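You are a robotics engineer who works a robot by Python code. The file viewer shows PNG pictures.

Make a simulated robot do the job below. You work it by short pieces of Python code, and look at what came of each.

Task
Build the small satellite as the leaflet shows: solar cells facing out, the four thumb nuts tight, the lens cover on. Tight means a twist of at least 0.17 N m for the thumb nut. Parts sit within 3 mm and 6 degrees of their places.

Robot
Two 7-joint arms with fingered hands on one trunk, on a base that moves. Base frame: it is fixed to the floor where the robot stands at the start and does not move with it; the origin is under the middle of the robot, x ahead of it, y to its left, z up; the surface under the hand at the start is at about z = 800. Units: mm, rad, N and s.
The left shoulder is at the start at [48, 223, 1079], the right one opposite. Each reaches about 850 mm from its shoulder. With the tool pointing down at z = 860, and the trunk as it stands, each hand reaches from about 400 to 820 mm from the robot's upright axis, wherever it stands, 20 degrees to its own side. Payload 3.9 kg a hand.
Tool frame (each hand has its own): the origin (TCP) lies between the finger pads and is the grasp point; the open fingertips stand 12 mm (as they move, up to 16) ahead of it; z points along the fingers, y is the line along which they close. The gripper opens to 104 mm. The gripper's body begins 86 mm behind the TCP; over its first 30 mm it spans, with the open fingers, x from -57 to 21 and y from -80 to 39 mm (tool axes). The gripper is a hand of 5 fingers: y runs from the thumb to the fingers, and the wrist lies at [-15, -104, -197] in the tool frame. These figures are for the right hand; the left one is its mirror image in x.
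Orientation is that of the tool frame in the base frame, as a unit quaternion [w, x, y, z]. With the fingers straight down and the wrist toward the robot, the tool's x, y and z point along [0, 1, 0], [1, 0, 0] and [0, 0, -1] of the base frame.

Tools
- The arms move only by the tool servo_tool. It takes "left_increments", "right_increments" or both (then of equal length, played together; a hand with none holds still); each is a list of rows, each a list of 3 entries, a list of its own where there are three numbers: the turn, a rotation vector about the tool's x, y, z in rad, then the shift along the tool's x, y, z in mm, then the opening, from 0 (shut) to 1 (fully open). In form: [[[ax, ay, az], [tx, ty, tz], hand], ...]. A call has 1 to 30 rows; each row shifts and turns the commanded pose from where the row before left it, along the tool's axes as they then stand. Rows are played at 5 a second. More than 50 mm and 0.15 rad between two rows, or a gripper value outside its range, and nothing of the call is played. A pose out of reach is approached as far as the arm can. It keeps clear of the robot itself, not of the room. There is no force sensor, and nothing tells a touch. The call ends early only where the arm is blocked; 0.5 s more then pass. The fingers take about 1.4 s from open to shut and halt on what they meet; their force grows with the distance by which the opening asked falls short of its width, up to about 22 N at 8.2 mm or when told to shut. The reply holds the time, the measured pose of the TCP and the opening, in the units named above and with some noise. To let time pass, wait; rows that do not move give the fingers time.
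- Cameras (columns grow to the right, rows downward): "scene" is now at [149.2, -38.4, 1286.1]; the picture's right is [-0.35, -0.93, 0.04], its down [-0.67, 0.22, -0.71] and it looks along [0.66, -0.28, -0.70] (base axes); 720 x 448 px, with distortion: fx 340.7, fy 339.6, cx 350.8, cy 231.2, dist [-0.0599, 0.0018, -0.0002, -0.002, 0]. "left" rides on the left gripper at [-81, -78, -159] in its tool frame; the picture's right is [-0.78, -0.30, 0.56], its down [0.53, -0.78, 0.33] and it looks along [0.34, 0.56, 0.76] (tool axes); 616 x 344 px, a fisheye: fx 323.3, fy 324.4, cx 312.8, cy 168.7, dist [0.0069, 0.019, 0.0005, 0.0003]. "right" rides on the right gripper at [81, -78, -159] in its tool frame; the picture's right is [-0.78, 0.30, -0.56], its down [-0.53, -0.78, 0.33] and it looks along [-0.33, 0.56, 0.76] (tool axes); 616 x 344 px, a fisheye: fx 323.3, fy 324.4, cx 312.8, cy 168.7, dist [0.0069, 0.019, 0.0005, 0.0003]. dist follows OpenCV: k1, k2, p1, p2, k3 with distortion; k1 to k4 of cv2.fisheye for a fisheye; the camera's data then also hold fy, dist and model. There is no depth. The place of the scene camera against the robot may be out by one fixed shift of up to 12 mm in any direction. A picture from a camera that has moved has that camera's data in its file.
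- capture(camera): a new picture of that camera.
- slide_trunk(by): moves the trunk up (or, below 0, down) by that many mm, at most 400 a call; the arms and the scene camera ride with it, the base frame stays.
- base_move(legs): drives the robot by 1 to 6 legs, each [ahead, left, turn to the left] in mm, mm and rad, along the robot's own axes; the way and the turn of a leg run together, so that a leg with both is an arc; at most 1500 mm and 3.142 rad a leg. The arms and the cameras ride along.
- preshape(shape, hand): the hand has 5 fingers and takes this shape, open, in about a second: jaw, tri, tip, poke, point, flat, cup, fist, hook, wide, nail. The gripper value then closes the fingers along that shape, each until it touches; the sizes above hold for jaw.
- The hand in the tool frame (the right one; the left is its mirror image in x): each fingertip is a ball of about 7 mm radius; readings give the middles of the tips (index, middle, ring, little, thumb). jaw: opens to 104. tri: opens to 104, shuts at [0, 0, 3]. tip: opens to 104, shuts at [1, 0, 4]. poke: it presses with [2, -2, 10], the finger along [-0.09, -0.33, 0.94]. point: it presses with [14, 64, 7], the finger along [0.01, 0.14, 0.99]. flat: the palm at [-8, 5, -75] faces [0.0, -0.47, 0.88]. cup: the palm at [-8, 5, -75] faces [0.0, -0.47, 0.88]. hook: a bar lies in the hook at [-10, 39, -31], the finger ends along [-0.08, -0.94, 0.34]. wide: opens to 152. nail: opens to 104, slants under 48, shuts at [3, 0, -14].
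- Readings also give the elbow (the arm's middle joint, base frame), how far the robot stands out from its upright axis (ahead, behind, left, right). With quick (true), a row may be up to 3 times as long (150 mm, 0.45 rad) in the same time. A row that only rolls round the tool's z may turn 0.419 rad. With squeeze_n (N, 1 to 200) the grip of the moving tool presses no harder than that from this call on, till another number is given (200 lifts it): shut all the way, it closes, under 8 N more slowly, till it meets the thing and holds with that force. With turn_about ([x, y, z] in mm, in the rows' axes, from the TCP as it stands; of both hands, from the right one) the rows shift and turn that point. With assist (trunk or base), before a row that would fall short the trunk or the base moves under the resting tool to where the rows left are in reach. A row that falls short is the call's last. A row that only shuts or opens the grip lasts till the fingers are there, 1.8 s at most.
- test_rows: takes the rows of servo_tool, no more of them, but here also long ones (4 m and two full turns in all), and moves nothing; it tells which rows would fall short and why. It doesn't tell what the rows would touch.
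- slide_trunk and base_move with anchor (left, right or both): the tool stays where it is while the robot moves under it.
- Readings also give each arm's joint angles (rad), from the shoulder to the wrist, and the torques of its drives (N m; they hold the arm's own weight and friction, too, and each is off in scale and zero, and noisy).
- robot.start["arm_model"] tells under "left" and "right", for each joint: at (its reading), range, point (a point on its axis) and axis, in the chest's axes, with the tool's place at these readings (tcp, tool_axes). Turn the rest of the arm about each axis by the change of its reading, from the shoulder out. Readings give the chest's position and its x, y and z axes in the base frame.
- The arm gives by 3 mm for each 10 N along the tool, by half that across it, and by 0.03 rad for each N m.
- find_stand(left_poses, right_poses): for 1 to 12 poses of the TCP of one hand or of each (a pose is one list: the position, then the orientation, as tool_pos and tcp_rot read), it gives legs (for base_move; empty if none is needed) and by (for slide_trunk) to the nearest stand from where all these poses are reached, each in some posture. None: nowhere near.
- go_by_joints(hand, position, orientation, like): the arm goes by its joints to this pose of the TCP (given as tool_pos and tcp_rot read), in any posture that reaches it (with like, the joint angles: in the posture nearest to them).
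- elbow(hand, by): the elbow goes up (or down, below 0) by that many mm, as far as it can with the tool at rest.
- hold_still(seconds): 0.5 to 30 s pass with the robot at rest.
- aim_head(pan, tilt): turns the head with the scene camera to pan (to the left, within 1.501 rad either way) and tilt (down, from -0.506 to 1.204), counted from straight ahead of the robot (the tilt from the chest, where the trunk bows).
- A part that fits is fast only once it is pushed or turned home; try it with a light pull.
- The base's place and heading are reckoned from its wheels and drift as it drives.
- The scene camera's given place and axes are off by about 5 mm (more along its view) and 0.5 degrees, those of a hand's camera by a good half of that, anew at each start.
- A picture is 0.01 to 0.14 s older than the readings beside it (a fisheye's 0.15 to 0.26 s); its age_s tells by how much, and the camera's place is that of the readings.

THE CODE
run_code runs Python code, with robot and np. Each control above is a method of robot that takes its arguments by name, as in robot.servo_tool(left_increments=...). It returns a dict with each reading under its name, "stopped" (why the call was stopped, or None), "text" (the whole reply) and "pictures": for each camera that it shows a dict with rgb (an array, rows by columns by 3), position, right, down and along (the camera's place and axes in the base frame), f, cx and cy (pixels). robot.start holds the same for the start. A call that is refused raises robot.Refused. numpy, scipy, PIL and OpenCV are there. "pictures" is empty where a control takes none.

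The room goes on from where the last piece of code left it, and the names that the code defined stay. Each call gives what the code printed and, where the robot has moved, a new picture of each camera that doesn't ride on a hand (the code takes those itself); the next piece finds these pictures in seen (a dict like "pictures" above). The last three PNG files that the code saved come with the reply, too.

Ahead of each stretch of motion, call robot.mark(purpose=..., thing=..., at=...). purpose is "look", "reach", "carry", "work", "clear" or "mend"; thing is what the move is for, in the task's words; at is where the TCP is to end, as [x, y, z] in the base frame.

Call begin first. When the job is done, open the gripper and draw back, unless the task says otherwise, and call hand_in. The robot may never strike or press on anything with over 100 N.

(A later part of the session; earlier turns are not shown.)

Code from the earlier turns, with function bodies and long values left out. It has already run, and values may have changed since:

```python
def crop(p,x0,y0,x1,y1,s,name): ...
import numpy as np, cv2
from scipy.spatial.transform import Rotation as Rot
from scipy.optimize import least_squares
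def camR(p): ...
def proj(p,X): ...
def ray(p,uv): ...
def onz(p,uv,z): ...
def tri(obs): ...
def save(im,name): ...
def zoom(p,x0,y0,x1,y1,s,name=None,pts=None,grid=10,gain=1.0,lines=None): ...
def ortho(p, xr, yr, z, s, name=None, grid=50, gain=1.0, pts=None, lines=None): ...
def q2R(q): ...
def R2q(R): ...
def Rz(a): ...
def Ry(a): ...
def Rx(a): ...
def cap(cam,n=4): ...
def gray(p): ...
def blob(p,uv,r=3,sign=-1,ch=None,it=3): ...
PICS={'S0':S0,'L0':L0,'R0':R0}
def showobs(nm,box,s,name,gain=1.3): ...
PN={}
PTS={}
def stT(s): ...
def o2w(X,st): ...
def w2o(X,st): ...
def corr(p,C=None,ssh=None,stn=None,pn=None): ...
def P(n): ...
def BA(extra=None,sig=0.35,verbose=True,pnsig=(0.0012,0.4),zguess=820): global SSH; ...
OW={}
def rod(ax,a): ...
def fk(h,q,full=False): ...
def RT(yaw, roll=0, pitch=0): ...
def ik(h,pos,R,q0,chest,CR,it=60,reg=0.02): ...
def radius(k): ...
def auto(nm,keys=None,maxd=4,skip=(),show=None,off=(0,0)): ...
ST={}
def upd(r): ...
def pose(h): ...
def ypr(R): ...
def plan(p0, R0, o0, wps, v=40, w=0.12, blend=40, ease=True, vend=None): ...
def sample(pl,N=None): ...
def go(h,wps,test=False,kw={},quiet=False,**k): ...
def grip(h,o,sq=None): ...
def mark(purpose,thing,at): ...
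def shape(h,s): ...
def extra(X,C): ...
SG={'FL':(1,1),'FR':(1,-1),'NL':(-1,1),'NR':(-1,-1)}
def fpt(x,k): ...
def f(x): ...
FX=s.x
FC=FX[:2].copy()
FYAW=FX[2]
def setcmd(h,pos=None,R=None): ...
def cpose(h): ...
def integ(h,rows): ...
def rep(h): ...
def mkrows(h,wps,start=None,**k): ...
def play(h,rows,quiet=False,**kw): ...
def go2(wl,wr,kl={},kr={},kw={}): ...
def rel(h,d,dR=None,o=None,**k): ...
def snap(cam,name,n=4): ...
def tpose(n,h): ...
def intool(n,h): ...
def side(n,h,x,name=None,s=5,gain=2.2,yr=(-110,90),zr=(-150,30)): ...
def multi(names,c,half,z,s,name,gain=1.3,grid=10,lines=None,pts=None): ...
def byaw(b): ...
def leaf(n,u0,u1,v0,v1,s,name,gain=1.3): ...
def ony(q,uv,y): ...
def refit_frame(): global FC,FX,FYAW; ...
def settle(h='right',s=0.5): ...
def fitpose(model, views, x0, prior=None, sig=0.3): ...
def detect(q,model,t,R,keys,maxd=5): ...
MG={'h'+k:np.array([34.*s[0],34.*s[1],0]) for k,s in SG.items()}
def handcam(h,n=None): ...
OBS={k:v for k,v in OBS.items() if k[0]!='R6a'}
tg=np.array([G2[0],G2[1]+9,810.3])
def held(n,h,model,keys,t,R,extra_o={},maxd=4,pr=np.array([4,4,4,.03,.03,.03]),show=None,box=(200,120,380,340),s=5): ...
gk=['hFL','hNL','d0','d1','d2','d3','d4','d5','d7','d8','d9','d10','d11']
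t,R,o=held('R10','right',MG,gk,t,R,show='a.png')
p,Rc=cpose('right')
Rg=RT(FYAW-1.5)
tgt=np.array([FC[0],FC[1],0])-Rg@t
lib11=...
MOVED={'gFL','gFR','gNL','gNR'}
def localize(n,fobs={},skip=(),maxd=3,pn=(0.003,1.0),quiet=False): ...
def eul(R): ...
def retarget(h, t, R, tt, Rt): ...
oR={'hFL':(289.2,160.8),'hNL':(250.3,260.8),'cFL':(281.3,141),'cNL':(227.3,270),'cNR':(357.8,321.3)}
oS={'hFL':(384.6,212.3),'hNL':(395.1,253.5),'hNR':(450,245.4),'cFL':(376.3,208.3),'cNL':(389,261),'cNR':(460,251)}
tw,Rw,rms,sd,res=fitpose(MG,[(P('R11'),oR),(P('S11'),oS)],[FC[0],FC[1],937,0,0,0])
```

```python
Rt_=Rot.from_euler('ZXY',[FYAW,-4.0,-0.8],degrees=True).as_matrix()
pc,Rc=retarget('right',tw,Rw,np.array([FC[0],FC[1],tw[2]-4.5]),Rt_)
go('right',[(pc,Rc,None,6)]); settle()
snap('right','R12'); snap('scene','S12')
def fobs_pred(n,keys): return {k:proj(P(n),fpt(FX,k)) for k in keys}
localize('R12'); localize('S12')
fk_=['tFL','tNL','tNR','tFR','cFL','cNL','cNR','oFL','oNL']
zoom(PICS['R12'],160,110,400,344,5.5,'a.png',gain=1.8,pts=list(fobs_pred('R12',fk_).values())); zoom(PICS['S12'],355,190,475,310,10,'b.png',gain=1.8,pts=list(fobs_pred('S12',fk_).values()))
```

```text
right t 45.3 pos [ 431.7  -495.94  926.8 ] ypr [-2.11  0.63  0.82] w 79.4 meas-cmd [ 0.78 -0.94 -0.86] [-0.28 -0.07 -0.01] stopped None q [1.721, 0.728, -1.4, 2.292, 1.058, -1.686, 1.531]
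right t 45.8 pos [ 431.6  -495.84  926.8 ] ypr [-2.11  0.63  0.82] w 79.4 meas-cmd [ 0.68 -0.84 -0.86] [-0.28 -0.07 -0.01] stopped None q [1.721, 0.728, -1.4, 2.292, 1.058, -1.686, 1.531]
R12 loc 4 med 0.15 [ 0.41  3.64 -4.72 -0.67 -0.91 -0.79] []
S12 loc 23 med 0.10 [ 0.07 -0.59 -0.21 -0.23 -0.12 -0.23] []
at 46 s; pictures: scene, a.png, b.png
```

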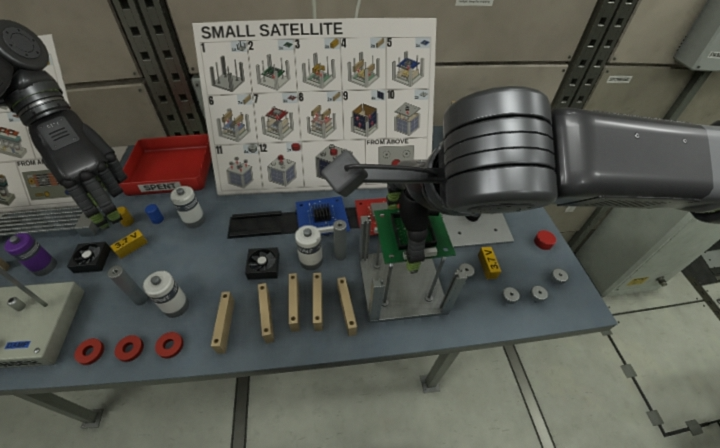

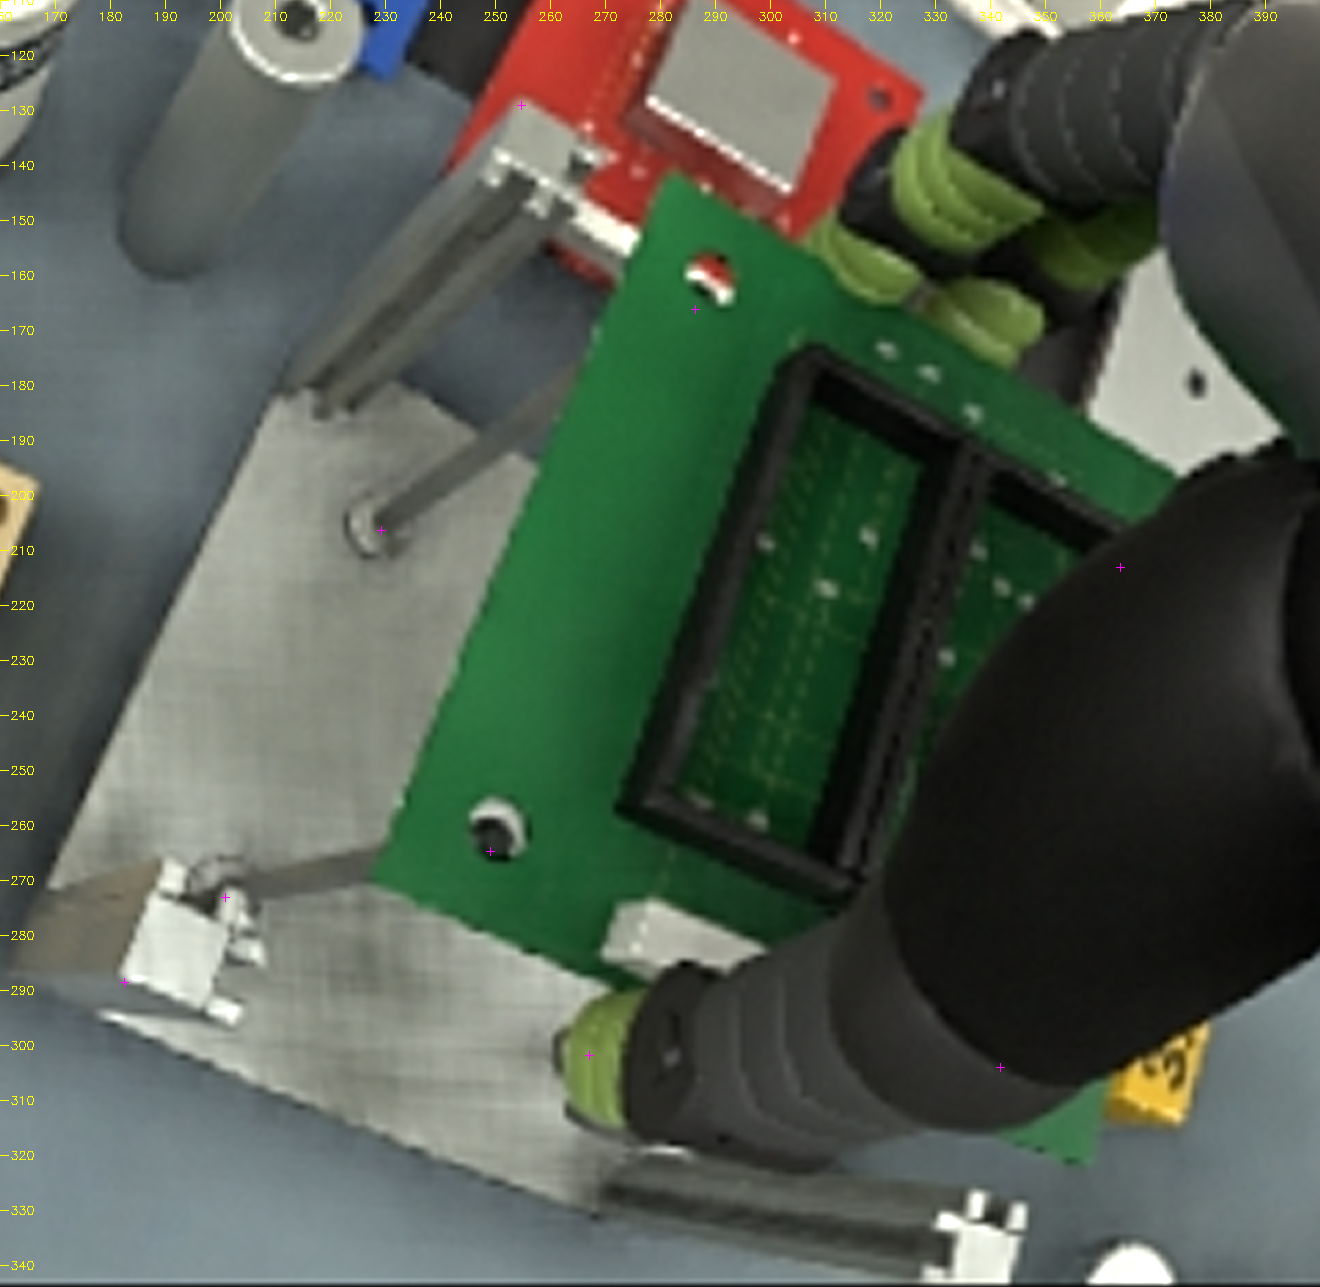

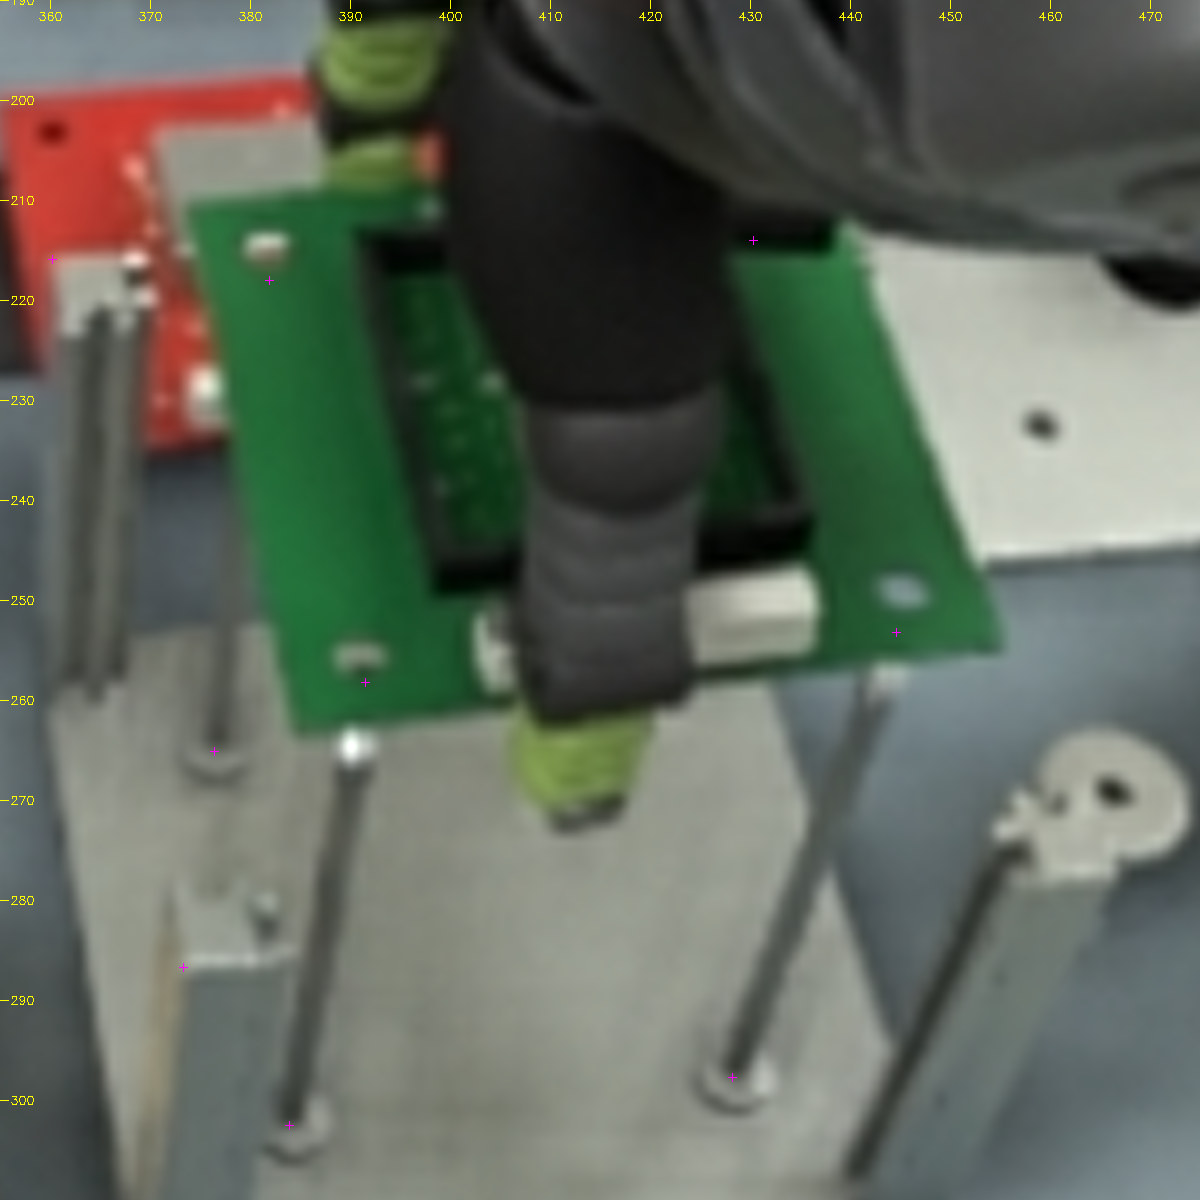

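```python
lib12=r'''
def localize(n,fobs={},skip=(),maxd=7,pn=(0.003,1.2),quiet=False):
    import io,contextlib
    PN.pop(n,None)
    for md in (maxd,2.5):
        for k in [k for k in OBS if k[0]==n]: del OBS[k]
        with contextlib.redirect_stdout(io.StringIO()): auto(n,[k for k in PTS if k not in MOVED and k not in skip],maxd=md)
        ks=[k for (a,k) in OBS if a==n]
        if len(ks)+len(fobs)==0: print(n,'no features'); return
        X=np.array([PTS[k] for k in ks]+[fpt(FX,k) for k in fobs]); U=np.array([OBS[(n,k)] for k in ks]+list(fobs.values()))
        w=np.array([OW.get(k,1.) for k in ks]+[0.7]*len(fobs))
        for k in ks: del OBS[(n,k)]
        def f(x): return np.r_[((proj(corr(PICS[n],pn=x),X)-U)*w[:,None]/0.25).ravel(),x[:3]/pn[0],x[3:]/pn[1]]
        s=least_squares(f,np.zeros(6),loss='soft_l1',f_scale=2,x_scale=[1e-3]*3+[1]*3)
        s=least_squares(f,s.x,loss='cauchy',f_scale=2,x_scale=[1e-3]*3+[1]*3); PN[n]=s.x
    e=proj(P(n),X)-U; nm=ks+list(fobs)
    if not quiet: print(n,'loc',len(X),'med %.2f'%np.median(np.hypot(*e.T)),s.x*[1e3,1e3,1e3,1,1,1],[(k,np.round(v,1).tolist()) for k,v in zip(nm,e) if np.hypot(*v)>0.7 or k in fobs])
'''
open('lib.py','a').write(lib12); exec(lib12)
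localize('R12',{'oFL':(254.5,127.5),'oNL':(181.7,287.5),'cFL':(228,205.3)})
oS={'hFL':(381.7,214.9),'hNL':(391,256.3),'hNR':(445.2,249),'cFL':(373.3,210.5),'cNL':(384.5,263.7),'cNR':(455.3,255)}
tw,Rw,rms,sd,res=fitpose(MG,[(P('R12'),oR),(P('S12'),oS)],[FC[0],FC[1],930,0,0,0])
print(tw,eul(Rw),rms,sd); print('offset',tw[:2]-FC)
for k in SG: print(k,Rw@MG['h'+k]+tw-fpt(FX,'t'+k))
print(proj(P('R12'),fpt(FX,'tNL')),proj(P('R12'),fpt(FX,'tFL')))
```

```text
R12 loc 18 med 0.20 [ 2.06  1.46 -1.82 -1.85 -2.09 -1.11] [('bNR', [-0.9, 0.1]), ('oFL', [0.1, 0.4]), ('oNL', [0.0, -0.6]), ('cFL', [1.1, 0.5])]
[ 429.09 -506.61  928.77] [-0.38 -4.13 -1.18] 0.35681144335609744 [0.14 0.13 0.26 0.28 0.24 0.1 ]
offset [0.47 0.53]
FL [0.64 0.32 5.35]
FR [ 0.28  0.5  10.25]
NL [0.65 0.57 3.95]
NR [0.3  0.75 8.85]
[248.41 263.02] [286.04 164.79]
at 46 s; pictures: none, as the robot has not moved
```

```python
p,Rc=cpose('right')
go('right',[(p+[-0.45,-0.5,-3],None,None,4),(p+[-0.45,-0.5,-20],None,None,5)],blend=1)
snap('right','R13'); snap('scene','S13')
zoom(PICS['R13'],160,110,400,344,4,'a.png',gain=1.8); zoom(PICS['S13'],355,190,475,310,8,'b.png',gain=1.8)
```

```text
right t 47.4 pos [ 430.5  -496.54  908.1 ] ypr [-2.27  0.55  0.74] w 78.1 meas-cmd [ 0.03 -1.04  0.44] [-0.36 -0.15 -0.17] stopped None q [1.679, 0.731, -1.429, 2.302, 1.0, -1.67, 1.546]
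at 47 s; pictures: scene, a.png, b.png
```

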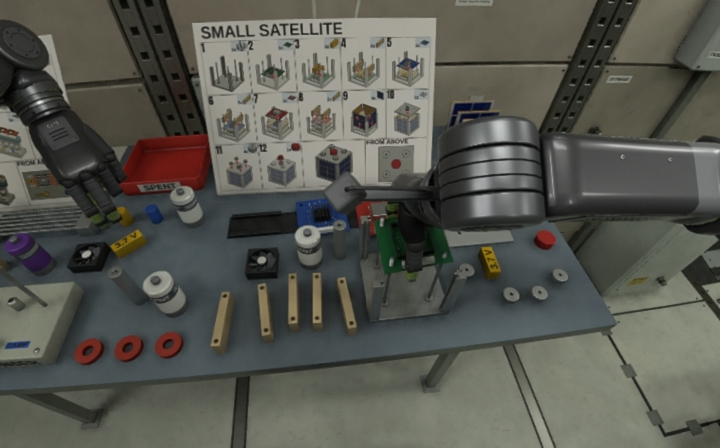

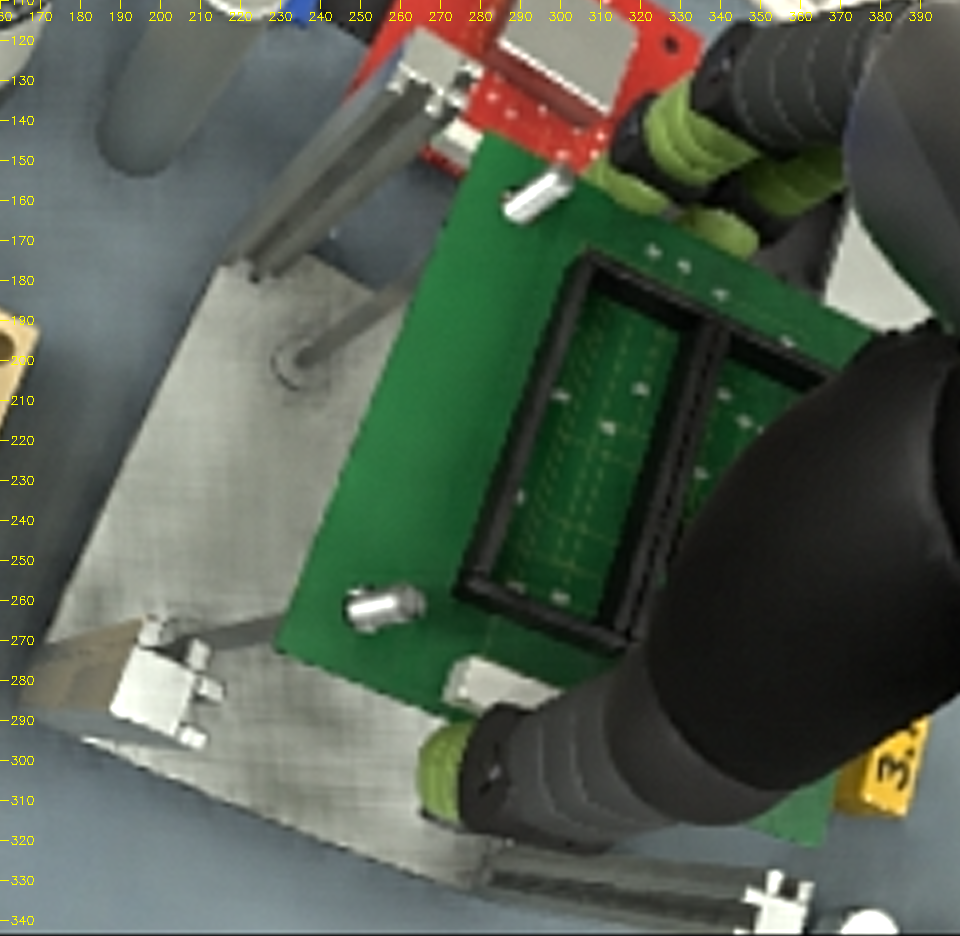

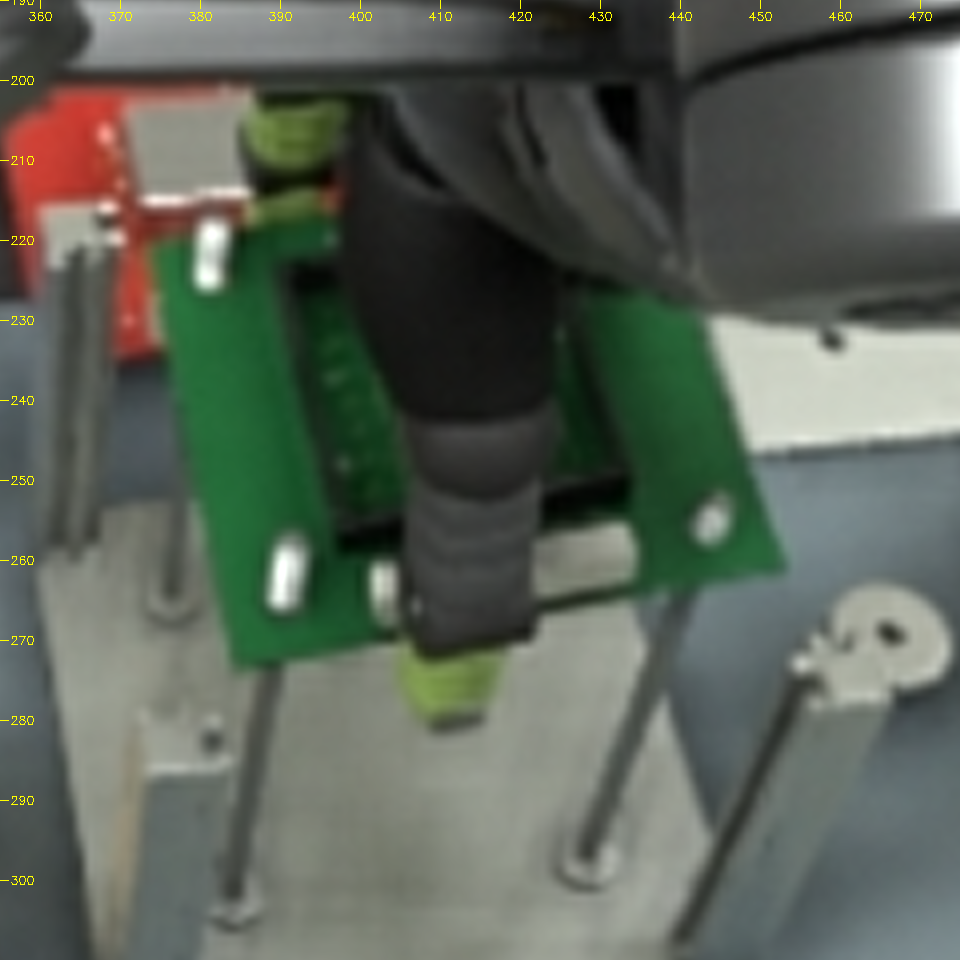

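```python
localize('R13'); localize('S13'); snap('left','L13')
oS={'cFL':(373.8,221),'cNL':(384.3,274),'cNR':(453.6,261.2)}
oR2={'cFL':(281.5,142.5),'cNL':(228.5,272.7),'cNR':(365.5,321.5)}
tw,Rw,rms,sd,res=fitpose(MG,[(P('R13'),oR2),(P('S13'),oS)],[FC[0],FC[1],912,0,0,0])
oR2.update(detect(P('R13'),MG,tw,Rw,['d0','d1','d2','d3','d4','d5','d7','d8','d9','d11'],2.5))
tw,Rw,rms,sd,res=fitpose(MG,[(P('R13'),oR2),(P('S13'),oS)],[FC[0],FC[1],912,0,0,0])
print(tw,eul(Rw),rms,sd); print('offset',tw[:2]-FC)
for k in SG: print(k,Rw@MG['h'+k]+tw-fpt(FX,'t'+k))
zoom(PICS['L13'],70,40,190,160,8,'a.png',gain=1.8,pts=[proj(P('L13'),fpt(FX,'t'+k)) for k in SG])
```

```text
R13 loc 13 med 0.19 [-0.29  1.48 -2.13  0.36  0.98  0.21] []
S13 loc 19 med 0.08 [-0.23 -0.42 -0.34 -0.19  0.15 -0.17] []
[ 429.13 -507.66  913.41] [ -0.08 -10.15  -2.45] 0.4595985310580222 [0.15 0.16 0.31 0.43 0.34 0.12]
offset [ 0.51 -0.53]
FL [  0.48  -0.8  -12.82]
FR [ 0.49  0.26 -0.84]
NL [  0.54  -1.32 -15.68]
NR [ 0.55 -0.25 -3.7 ]
at 47 s; pictures: a.png
```

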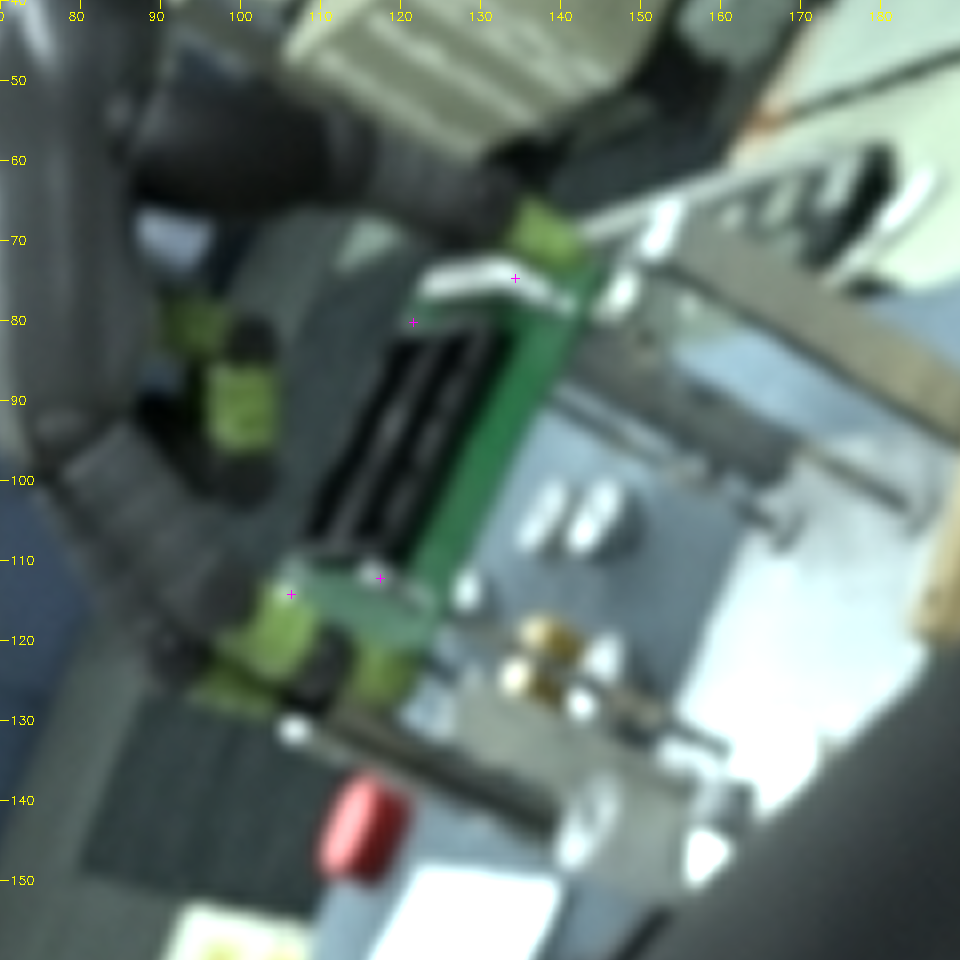

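```python
mark('mend','green board',[FC[0],FC[1]+9,915])
piv=(Rw@MG['hFR']+Rw@MG['hNR'])/2+tw
p,Rc=cpose('right'); D=Rx(5.5)
pn=piv+D@(p-piv)+[-0.4,0,1.0]
print(pn-p)
go('right',[(pn,D@Rc,None,4)],w=0.035); settle()
snap('right','R14'); snap('scene','S14'); localize('R14'); localize('S14')
zoom(PICS['R14'],160,110,400,344,5,'a.png',gain=1.8); zoom(PICS['S14'],355,190,475,310,10,'b.png',gain=1.8)
```

```text
[-0.4   0.91  5.43]
right t 48.6 pos [ 429.4  -496.24  913.  ] ypr [-2.03  6.22  1.49] w 78.0 meas-cmd [-0.67 -1.65 -0.09] [-0.18  0.39  0.13] stopped None q [1.649, 0.798, -1.382, 2.318, 1.021, -1.581, 1.543]
right t 49.1 pos [ 429.5  -496.24  912.9 ] ypr [-2.03  6.22  1.49] w 78.0 meas-cmd [-0.57 -1.65 -0.19] [-0.18  0.39  0.13] stopped None q [1.649, 0.798, -1.382, 2.318, 1.019, -1.581, 1.543]
R14 loc 14 med 0.15 [-0.38  0.   -1.91 -0.93 -0.01 -0.1 ] []
S14 loc 23 med 0.09 [-0.15 -0.64 -0.35 -0.2   0.13 -0.32] [('tube1', [-0.6, 0.4])]
at 49 s; pictures: scene, a.png, b.png
```

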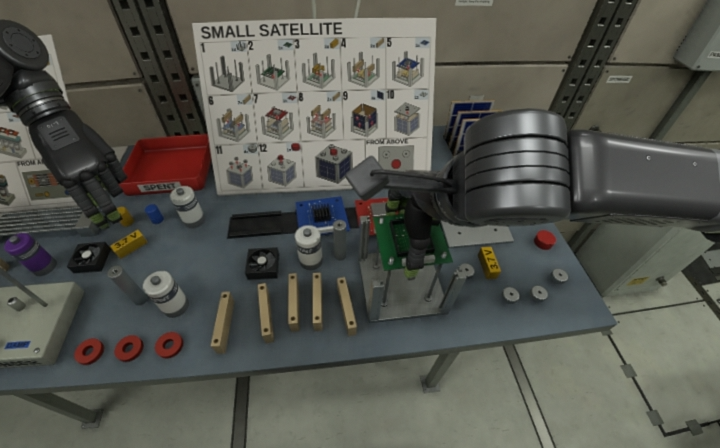

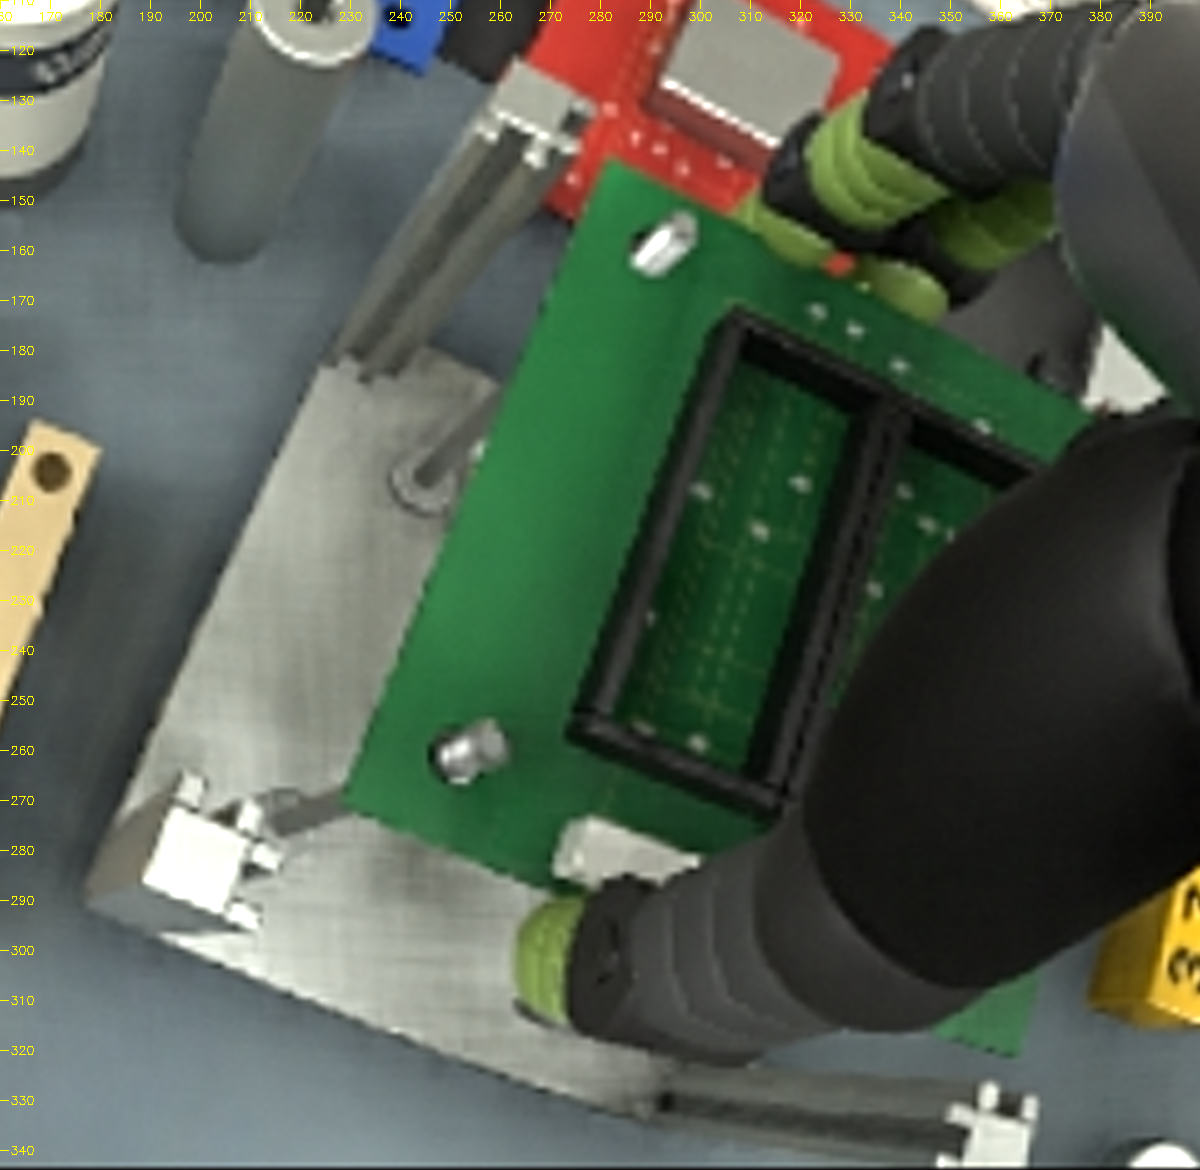

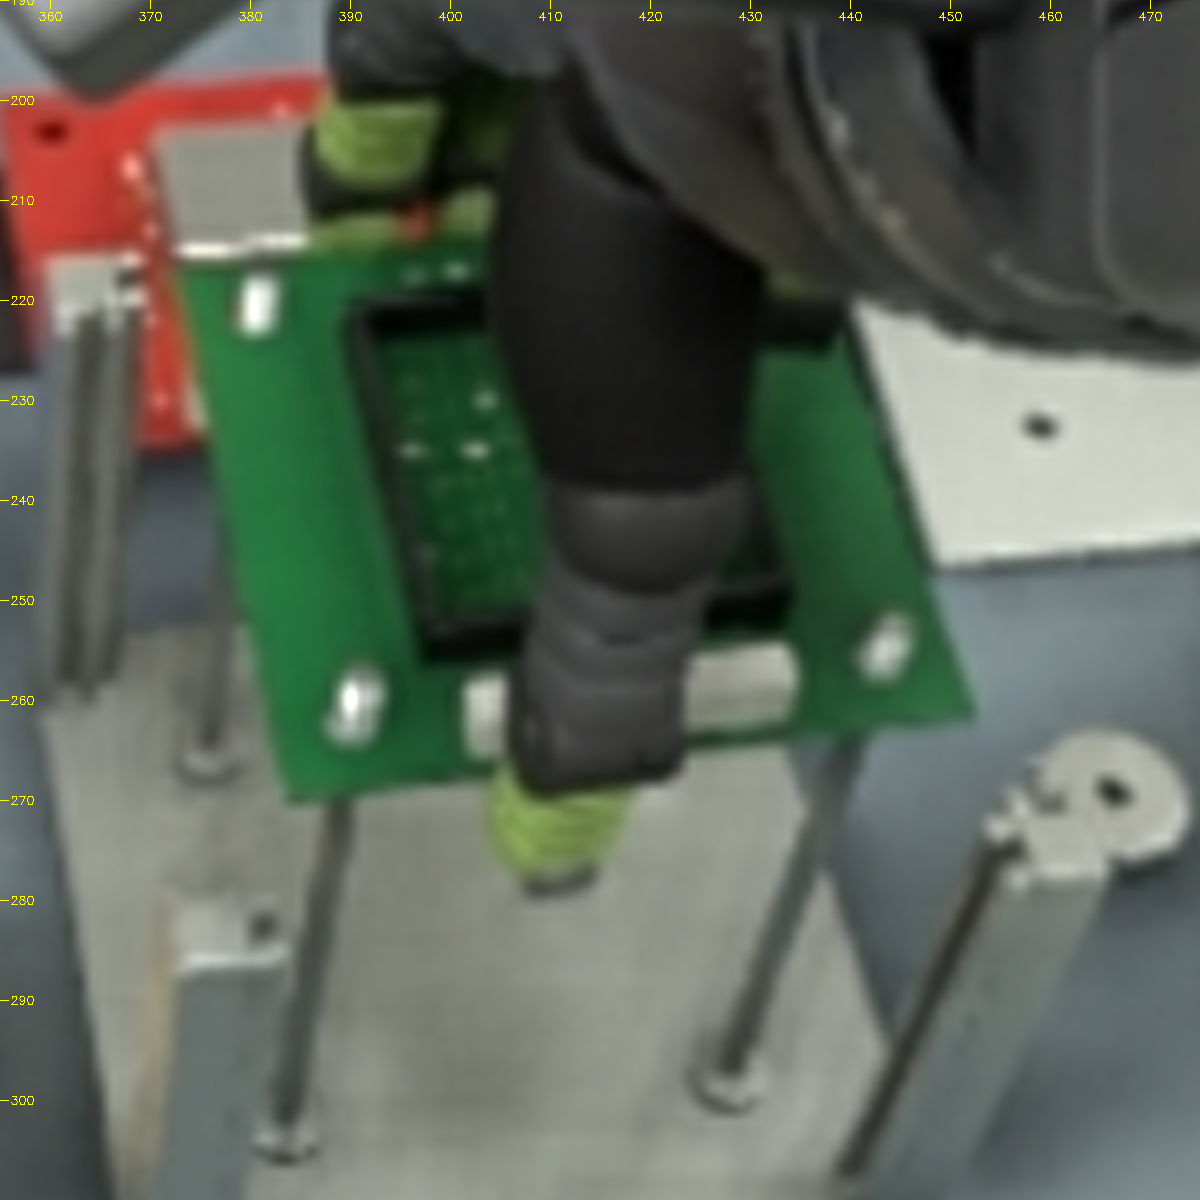

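```python
def boardfit(nr,ns,oR,oS,model=MG,dots=['d0','d1','d2','d3','d4','d5','d7','d8','d9','d11'],z=915):
    oR=dict(oR)
    tw,Rw,rms,sd,res=fitpose(model,[(P(nr),oR),(P(ns),oS)],[FC[0],FC[1],z,0,0,0])
    if dots:
        oR.update(detect(P(nr),model,tw,Rw,dots,2.5))
        tw,Rw,rms,sd,res=fitpose(model,[(P(nr),oR),(P(ns),oS)],[FC[0],FC[1],z,0,0,0])
    print(tw,eul(Rw),'rms %.2f'%rms,sd,'offset',tw[:2]-FC)
    for k in SG: print('  ',k,Rw@model['h'+k]+tw-fpt(FX,'t'+k))
    return tw,Rw
tw,Rw=boardfit('R14','S14',{'cFL':(281.5,141.3),'cNL':(228.3,271.3),'cNR':(363.8,321)},{'cFL':(372.8,216.7),'cNL':(383.5,270),'cNR':(452.5,261.7)})
```

```text
[ 428.14 -506.22  916.15] [ 0.13 -2.61 -1.67] rms 0.25 [0.14 0.12 0.29 0.34 0.28 0.11] offset [-0.48  0.91]
   FL [-0.62  1.05 -6.08]
   FR [-0.36  1.12 -2.99]
   NL [-0.59  0.7  -8.06]
   NR [-0.34  0.77 -4.97]
at 49 s; pictures: none, as the robot has not moved
```

```python
mark('carry','green board',[FC[0],FC[1]+9,875])
p,Rc=cpose('right')
go('right',[(p+[0.3,-0.7,-6],None,None,5),(p+[0.4,-0.7,-38],None,None,9)],blend=1)
snap('right','R15'); snap('scene','S15'); snap('left','L15'); localize('R15'); localize('S15')
zoom(PICS['R15'],160,90,400,344,4,'a.png',gain=1.8); zoom(PICS['S15'],345,200,475,330,8,'b.png',gain=1.8); zoom(PICS['L15'],70,40,210,180,7,'c.png',gain=2,pts=[proj(P('L15'),fpt(FX,'t'+k)) for k in SG])
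```

```text
right t 50.8 pos [ 429.   -495.54  876.2 ] ypr [-2.03  6.22  1.49] w 75.9 meas-cmd [-1.47 -0.25  1.11] [-0.18  0.39  0.13] stopped None q [1.574, 0.806, -1.454, 2.321, 0.899, -1.527, 1.566]
R15 loc 14 med 0.19 [ 1.52 -1.84 -0.5  -0.97 -0.92  0.15] []
S15 loc 20 med 0.06 [-0.18 -0.37 -0.23 -0.09  0.03 -0.18] [('tube1', [-0.6, 0.5])]
at 51 s; pictures: scene, a.png, b.png, c.png
```

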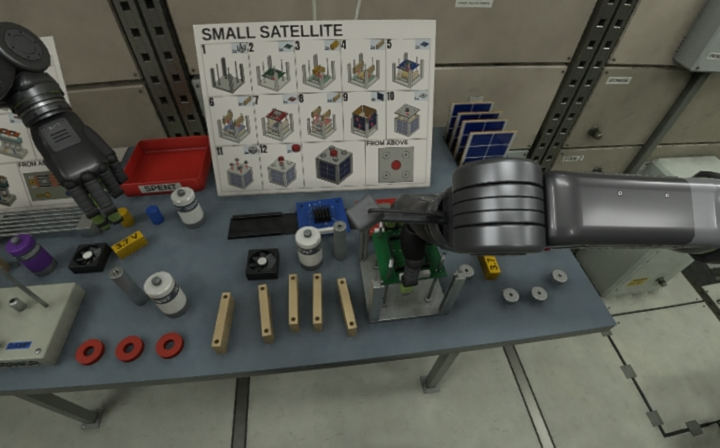

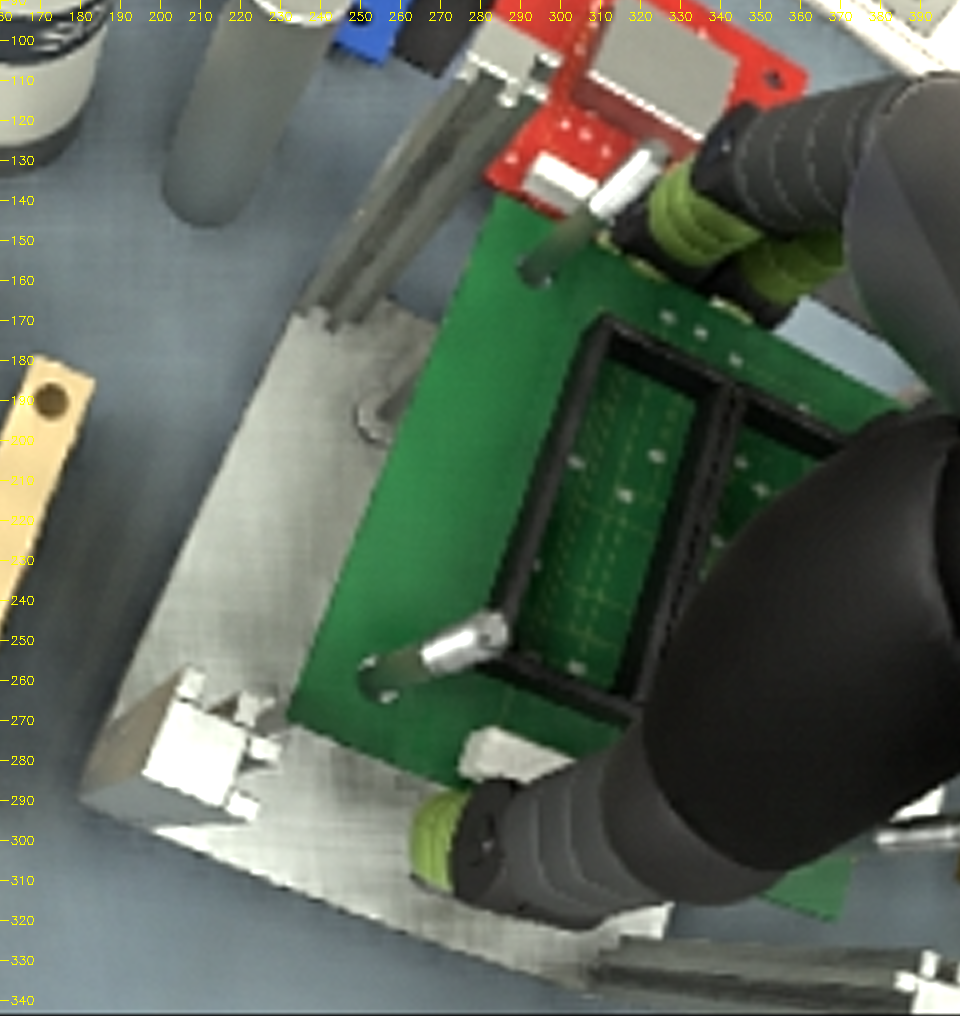

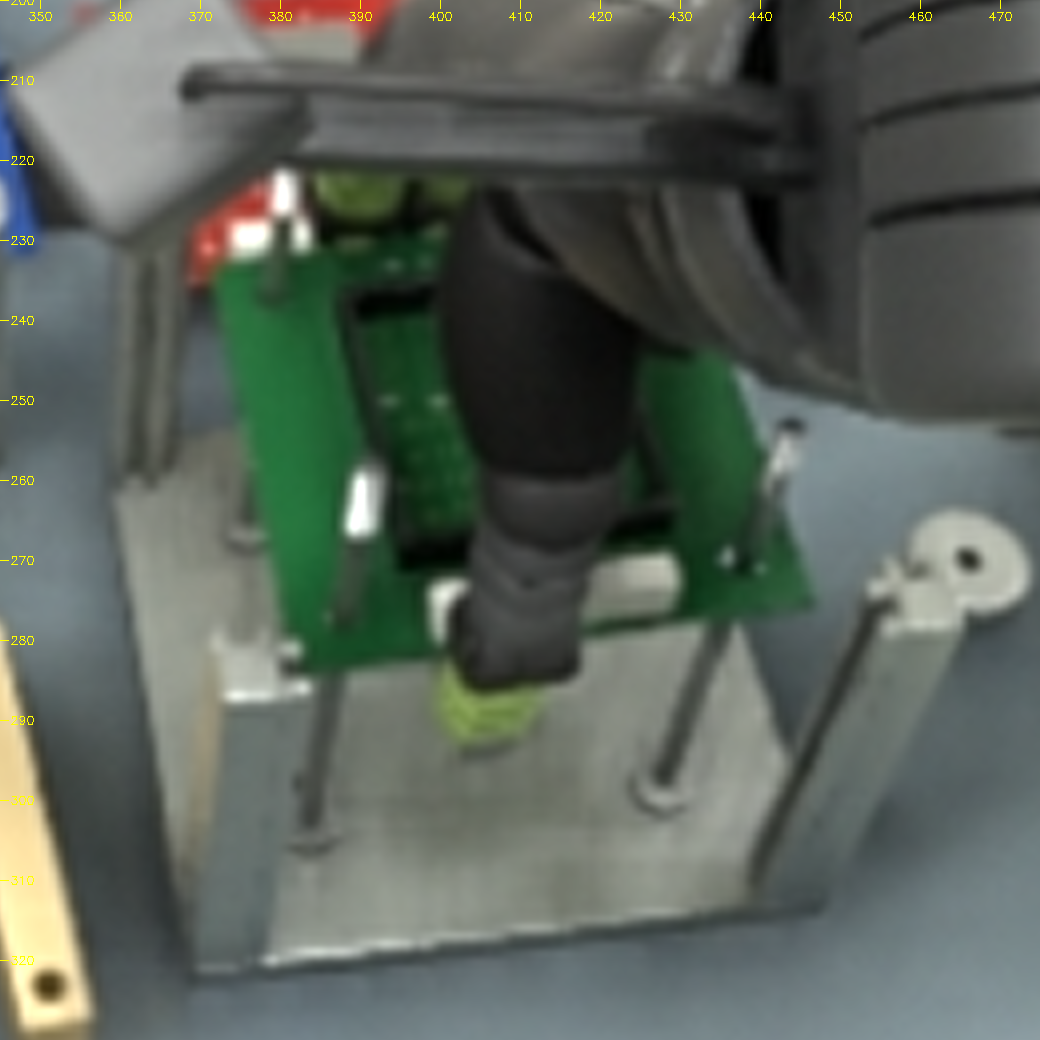

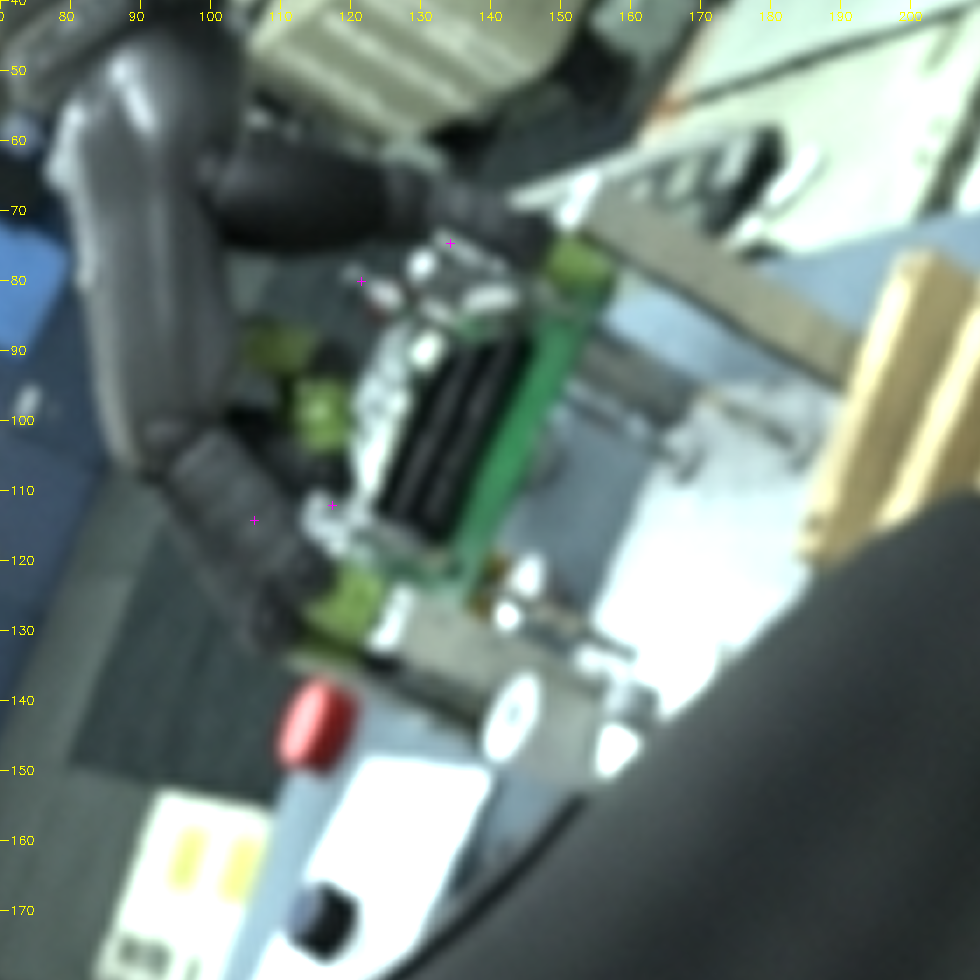

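```python
tw,Rw=boardfit('R15','S15',{'cFL':(284,139),'cNL':(231.5,270),'cNR':(369,320)},{'cFL':(371.5,233),'cNR':(446.8,275.8)},z=885)
if abs(eul(Rw)[1])<6.5 and abs(eul(Rw)[2])<5:
    mark('clear','green board',[FC[0],FC[1]+9,950])
    grip('right',0.97)
    snap('right','R16'); snap('scene','S16')
    zoom(PICS['R16'],160,90,400,344,4,'a.png',gain=1.8); zoom(PICS['S16'],345,200,475,330,8,'b.png',gain=1.8)
```

```text
[ 429.4  -507.29  883.84] [ 0.42 -3.83 -2.3 ] rms 0.41 [0.18 0.16 0.38 0.48 0.38 0.11] offset [ 0.78 -0.15]
   FL [  0.46   0.16 -38.74]
   FR [  1.05   0.31 -34.2 ]
   NL [  0.51  -0.62 -41.47]
   NR [  1.11  -0.46 -36.92]
right t 52.4 pos [ 429.1  -495.64  876.5 ] ypr [-2.03  6.22  1.49] w 101.8 meas-cmd [-1.37 -0.35  1.41] [-0.18  0.39  0.13] stopped None q [1.574, 0.805, -1.454, 2.321, 0.899, -1.527, 1.566]
[[8.4, 54.5, 3.9], [-9.4, 56.6, 4.4], [-25.0, -7.2, -55.5], [-35.9, -8.4, -62.4], [-0.1, -58.5, 1.7]]
at 52 s; pictures: scene, a.png, b.png
```

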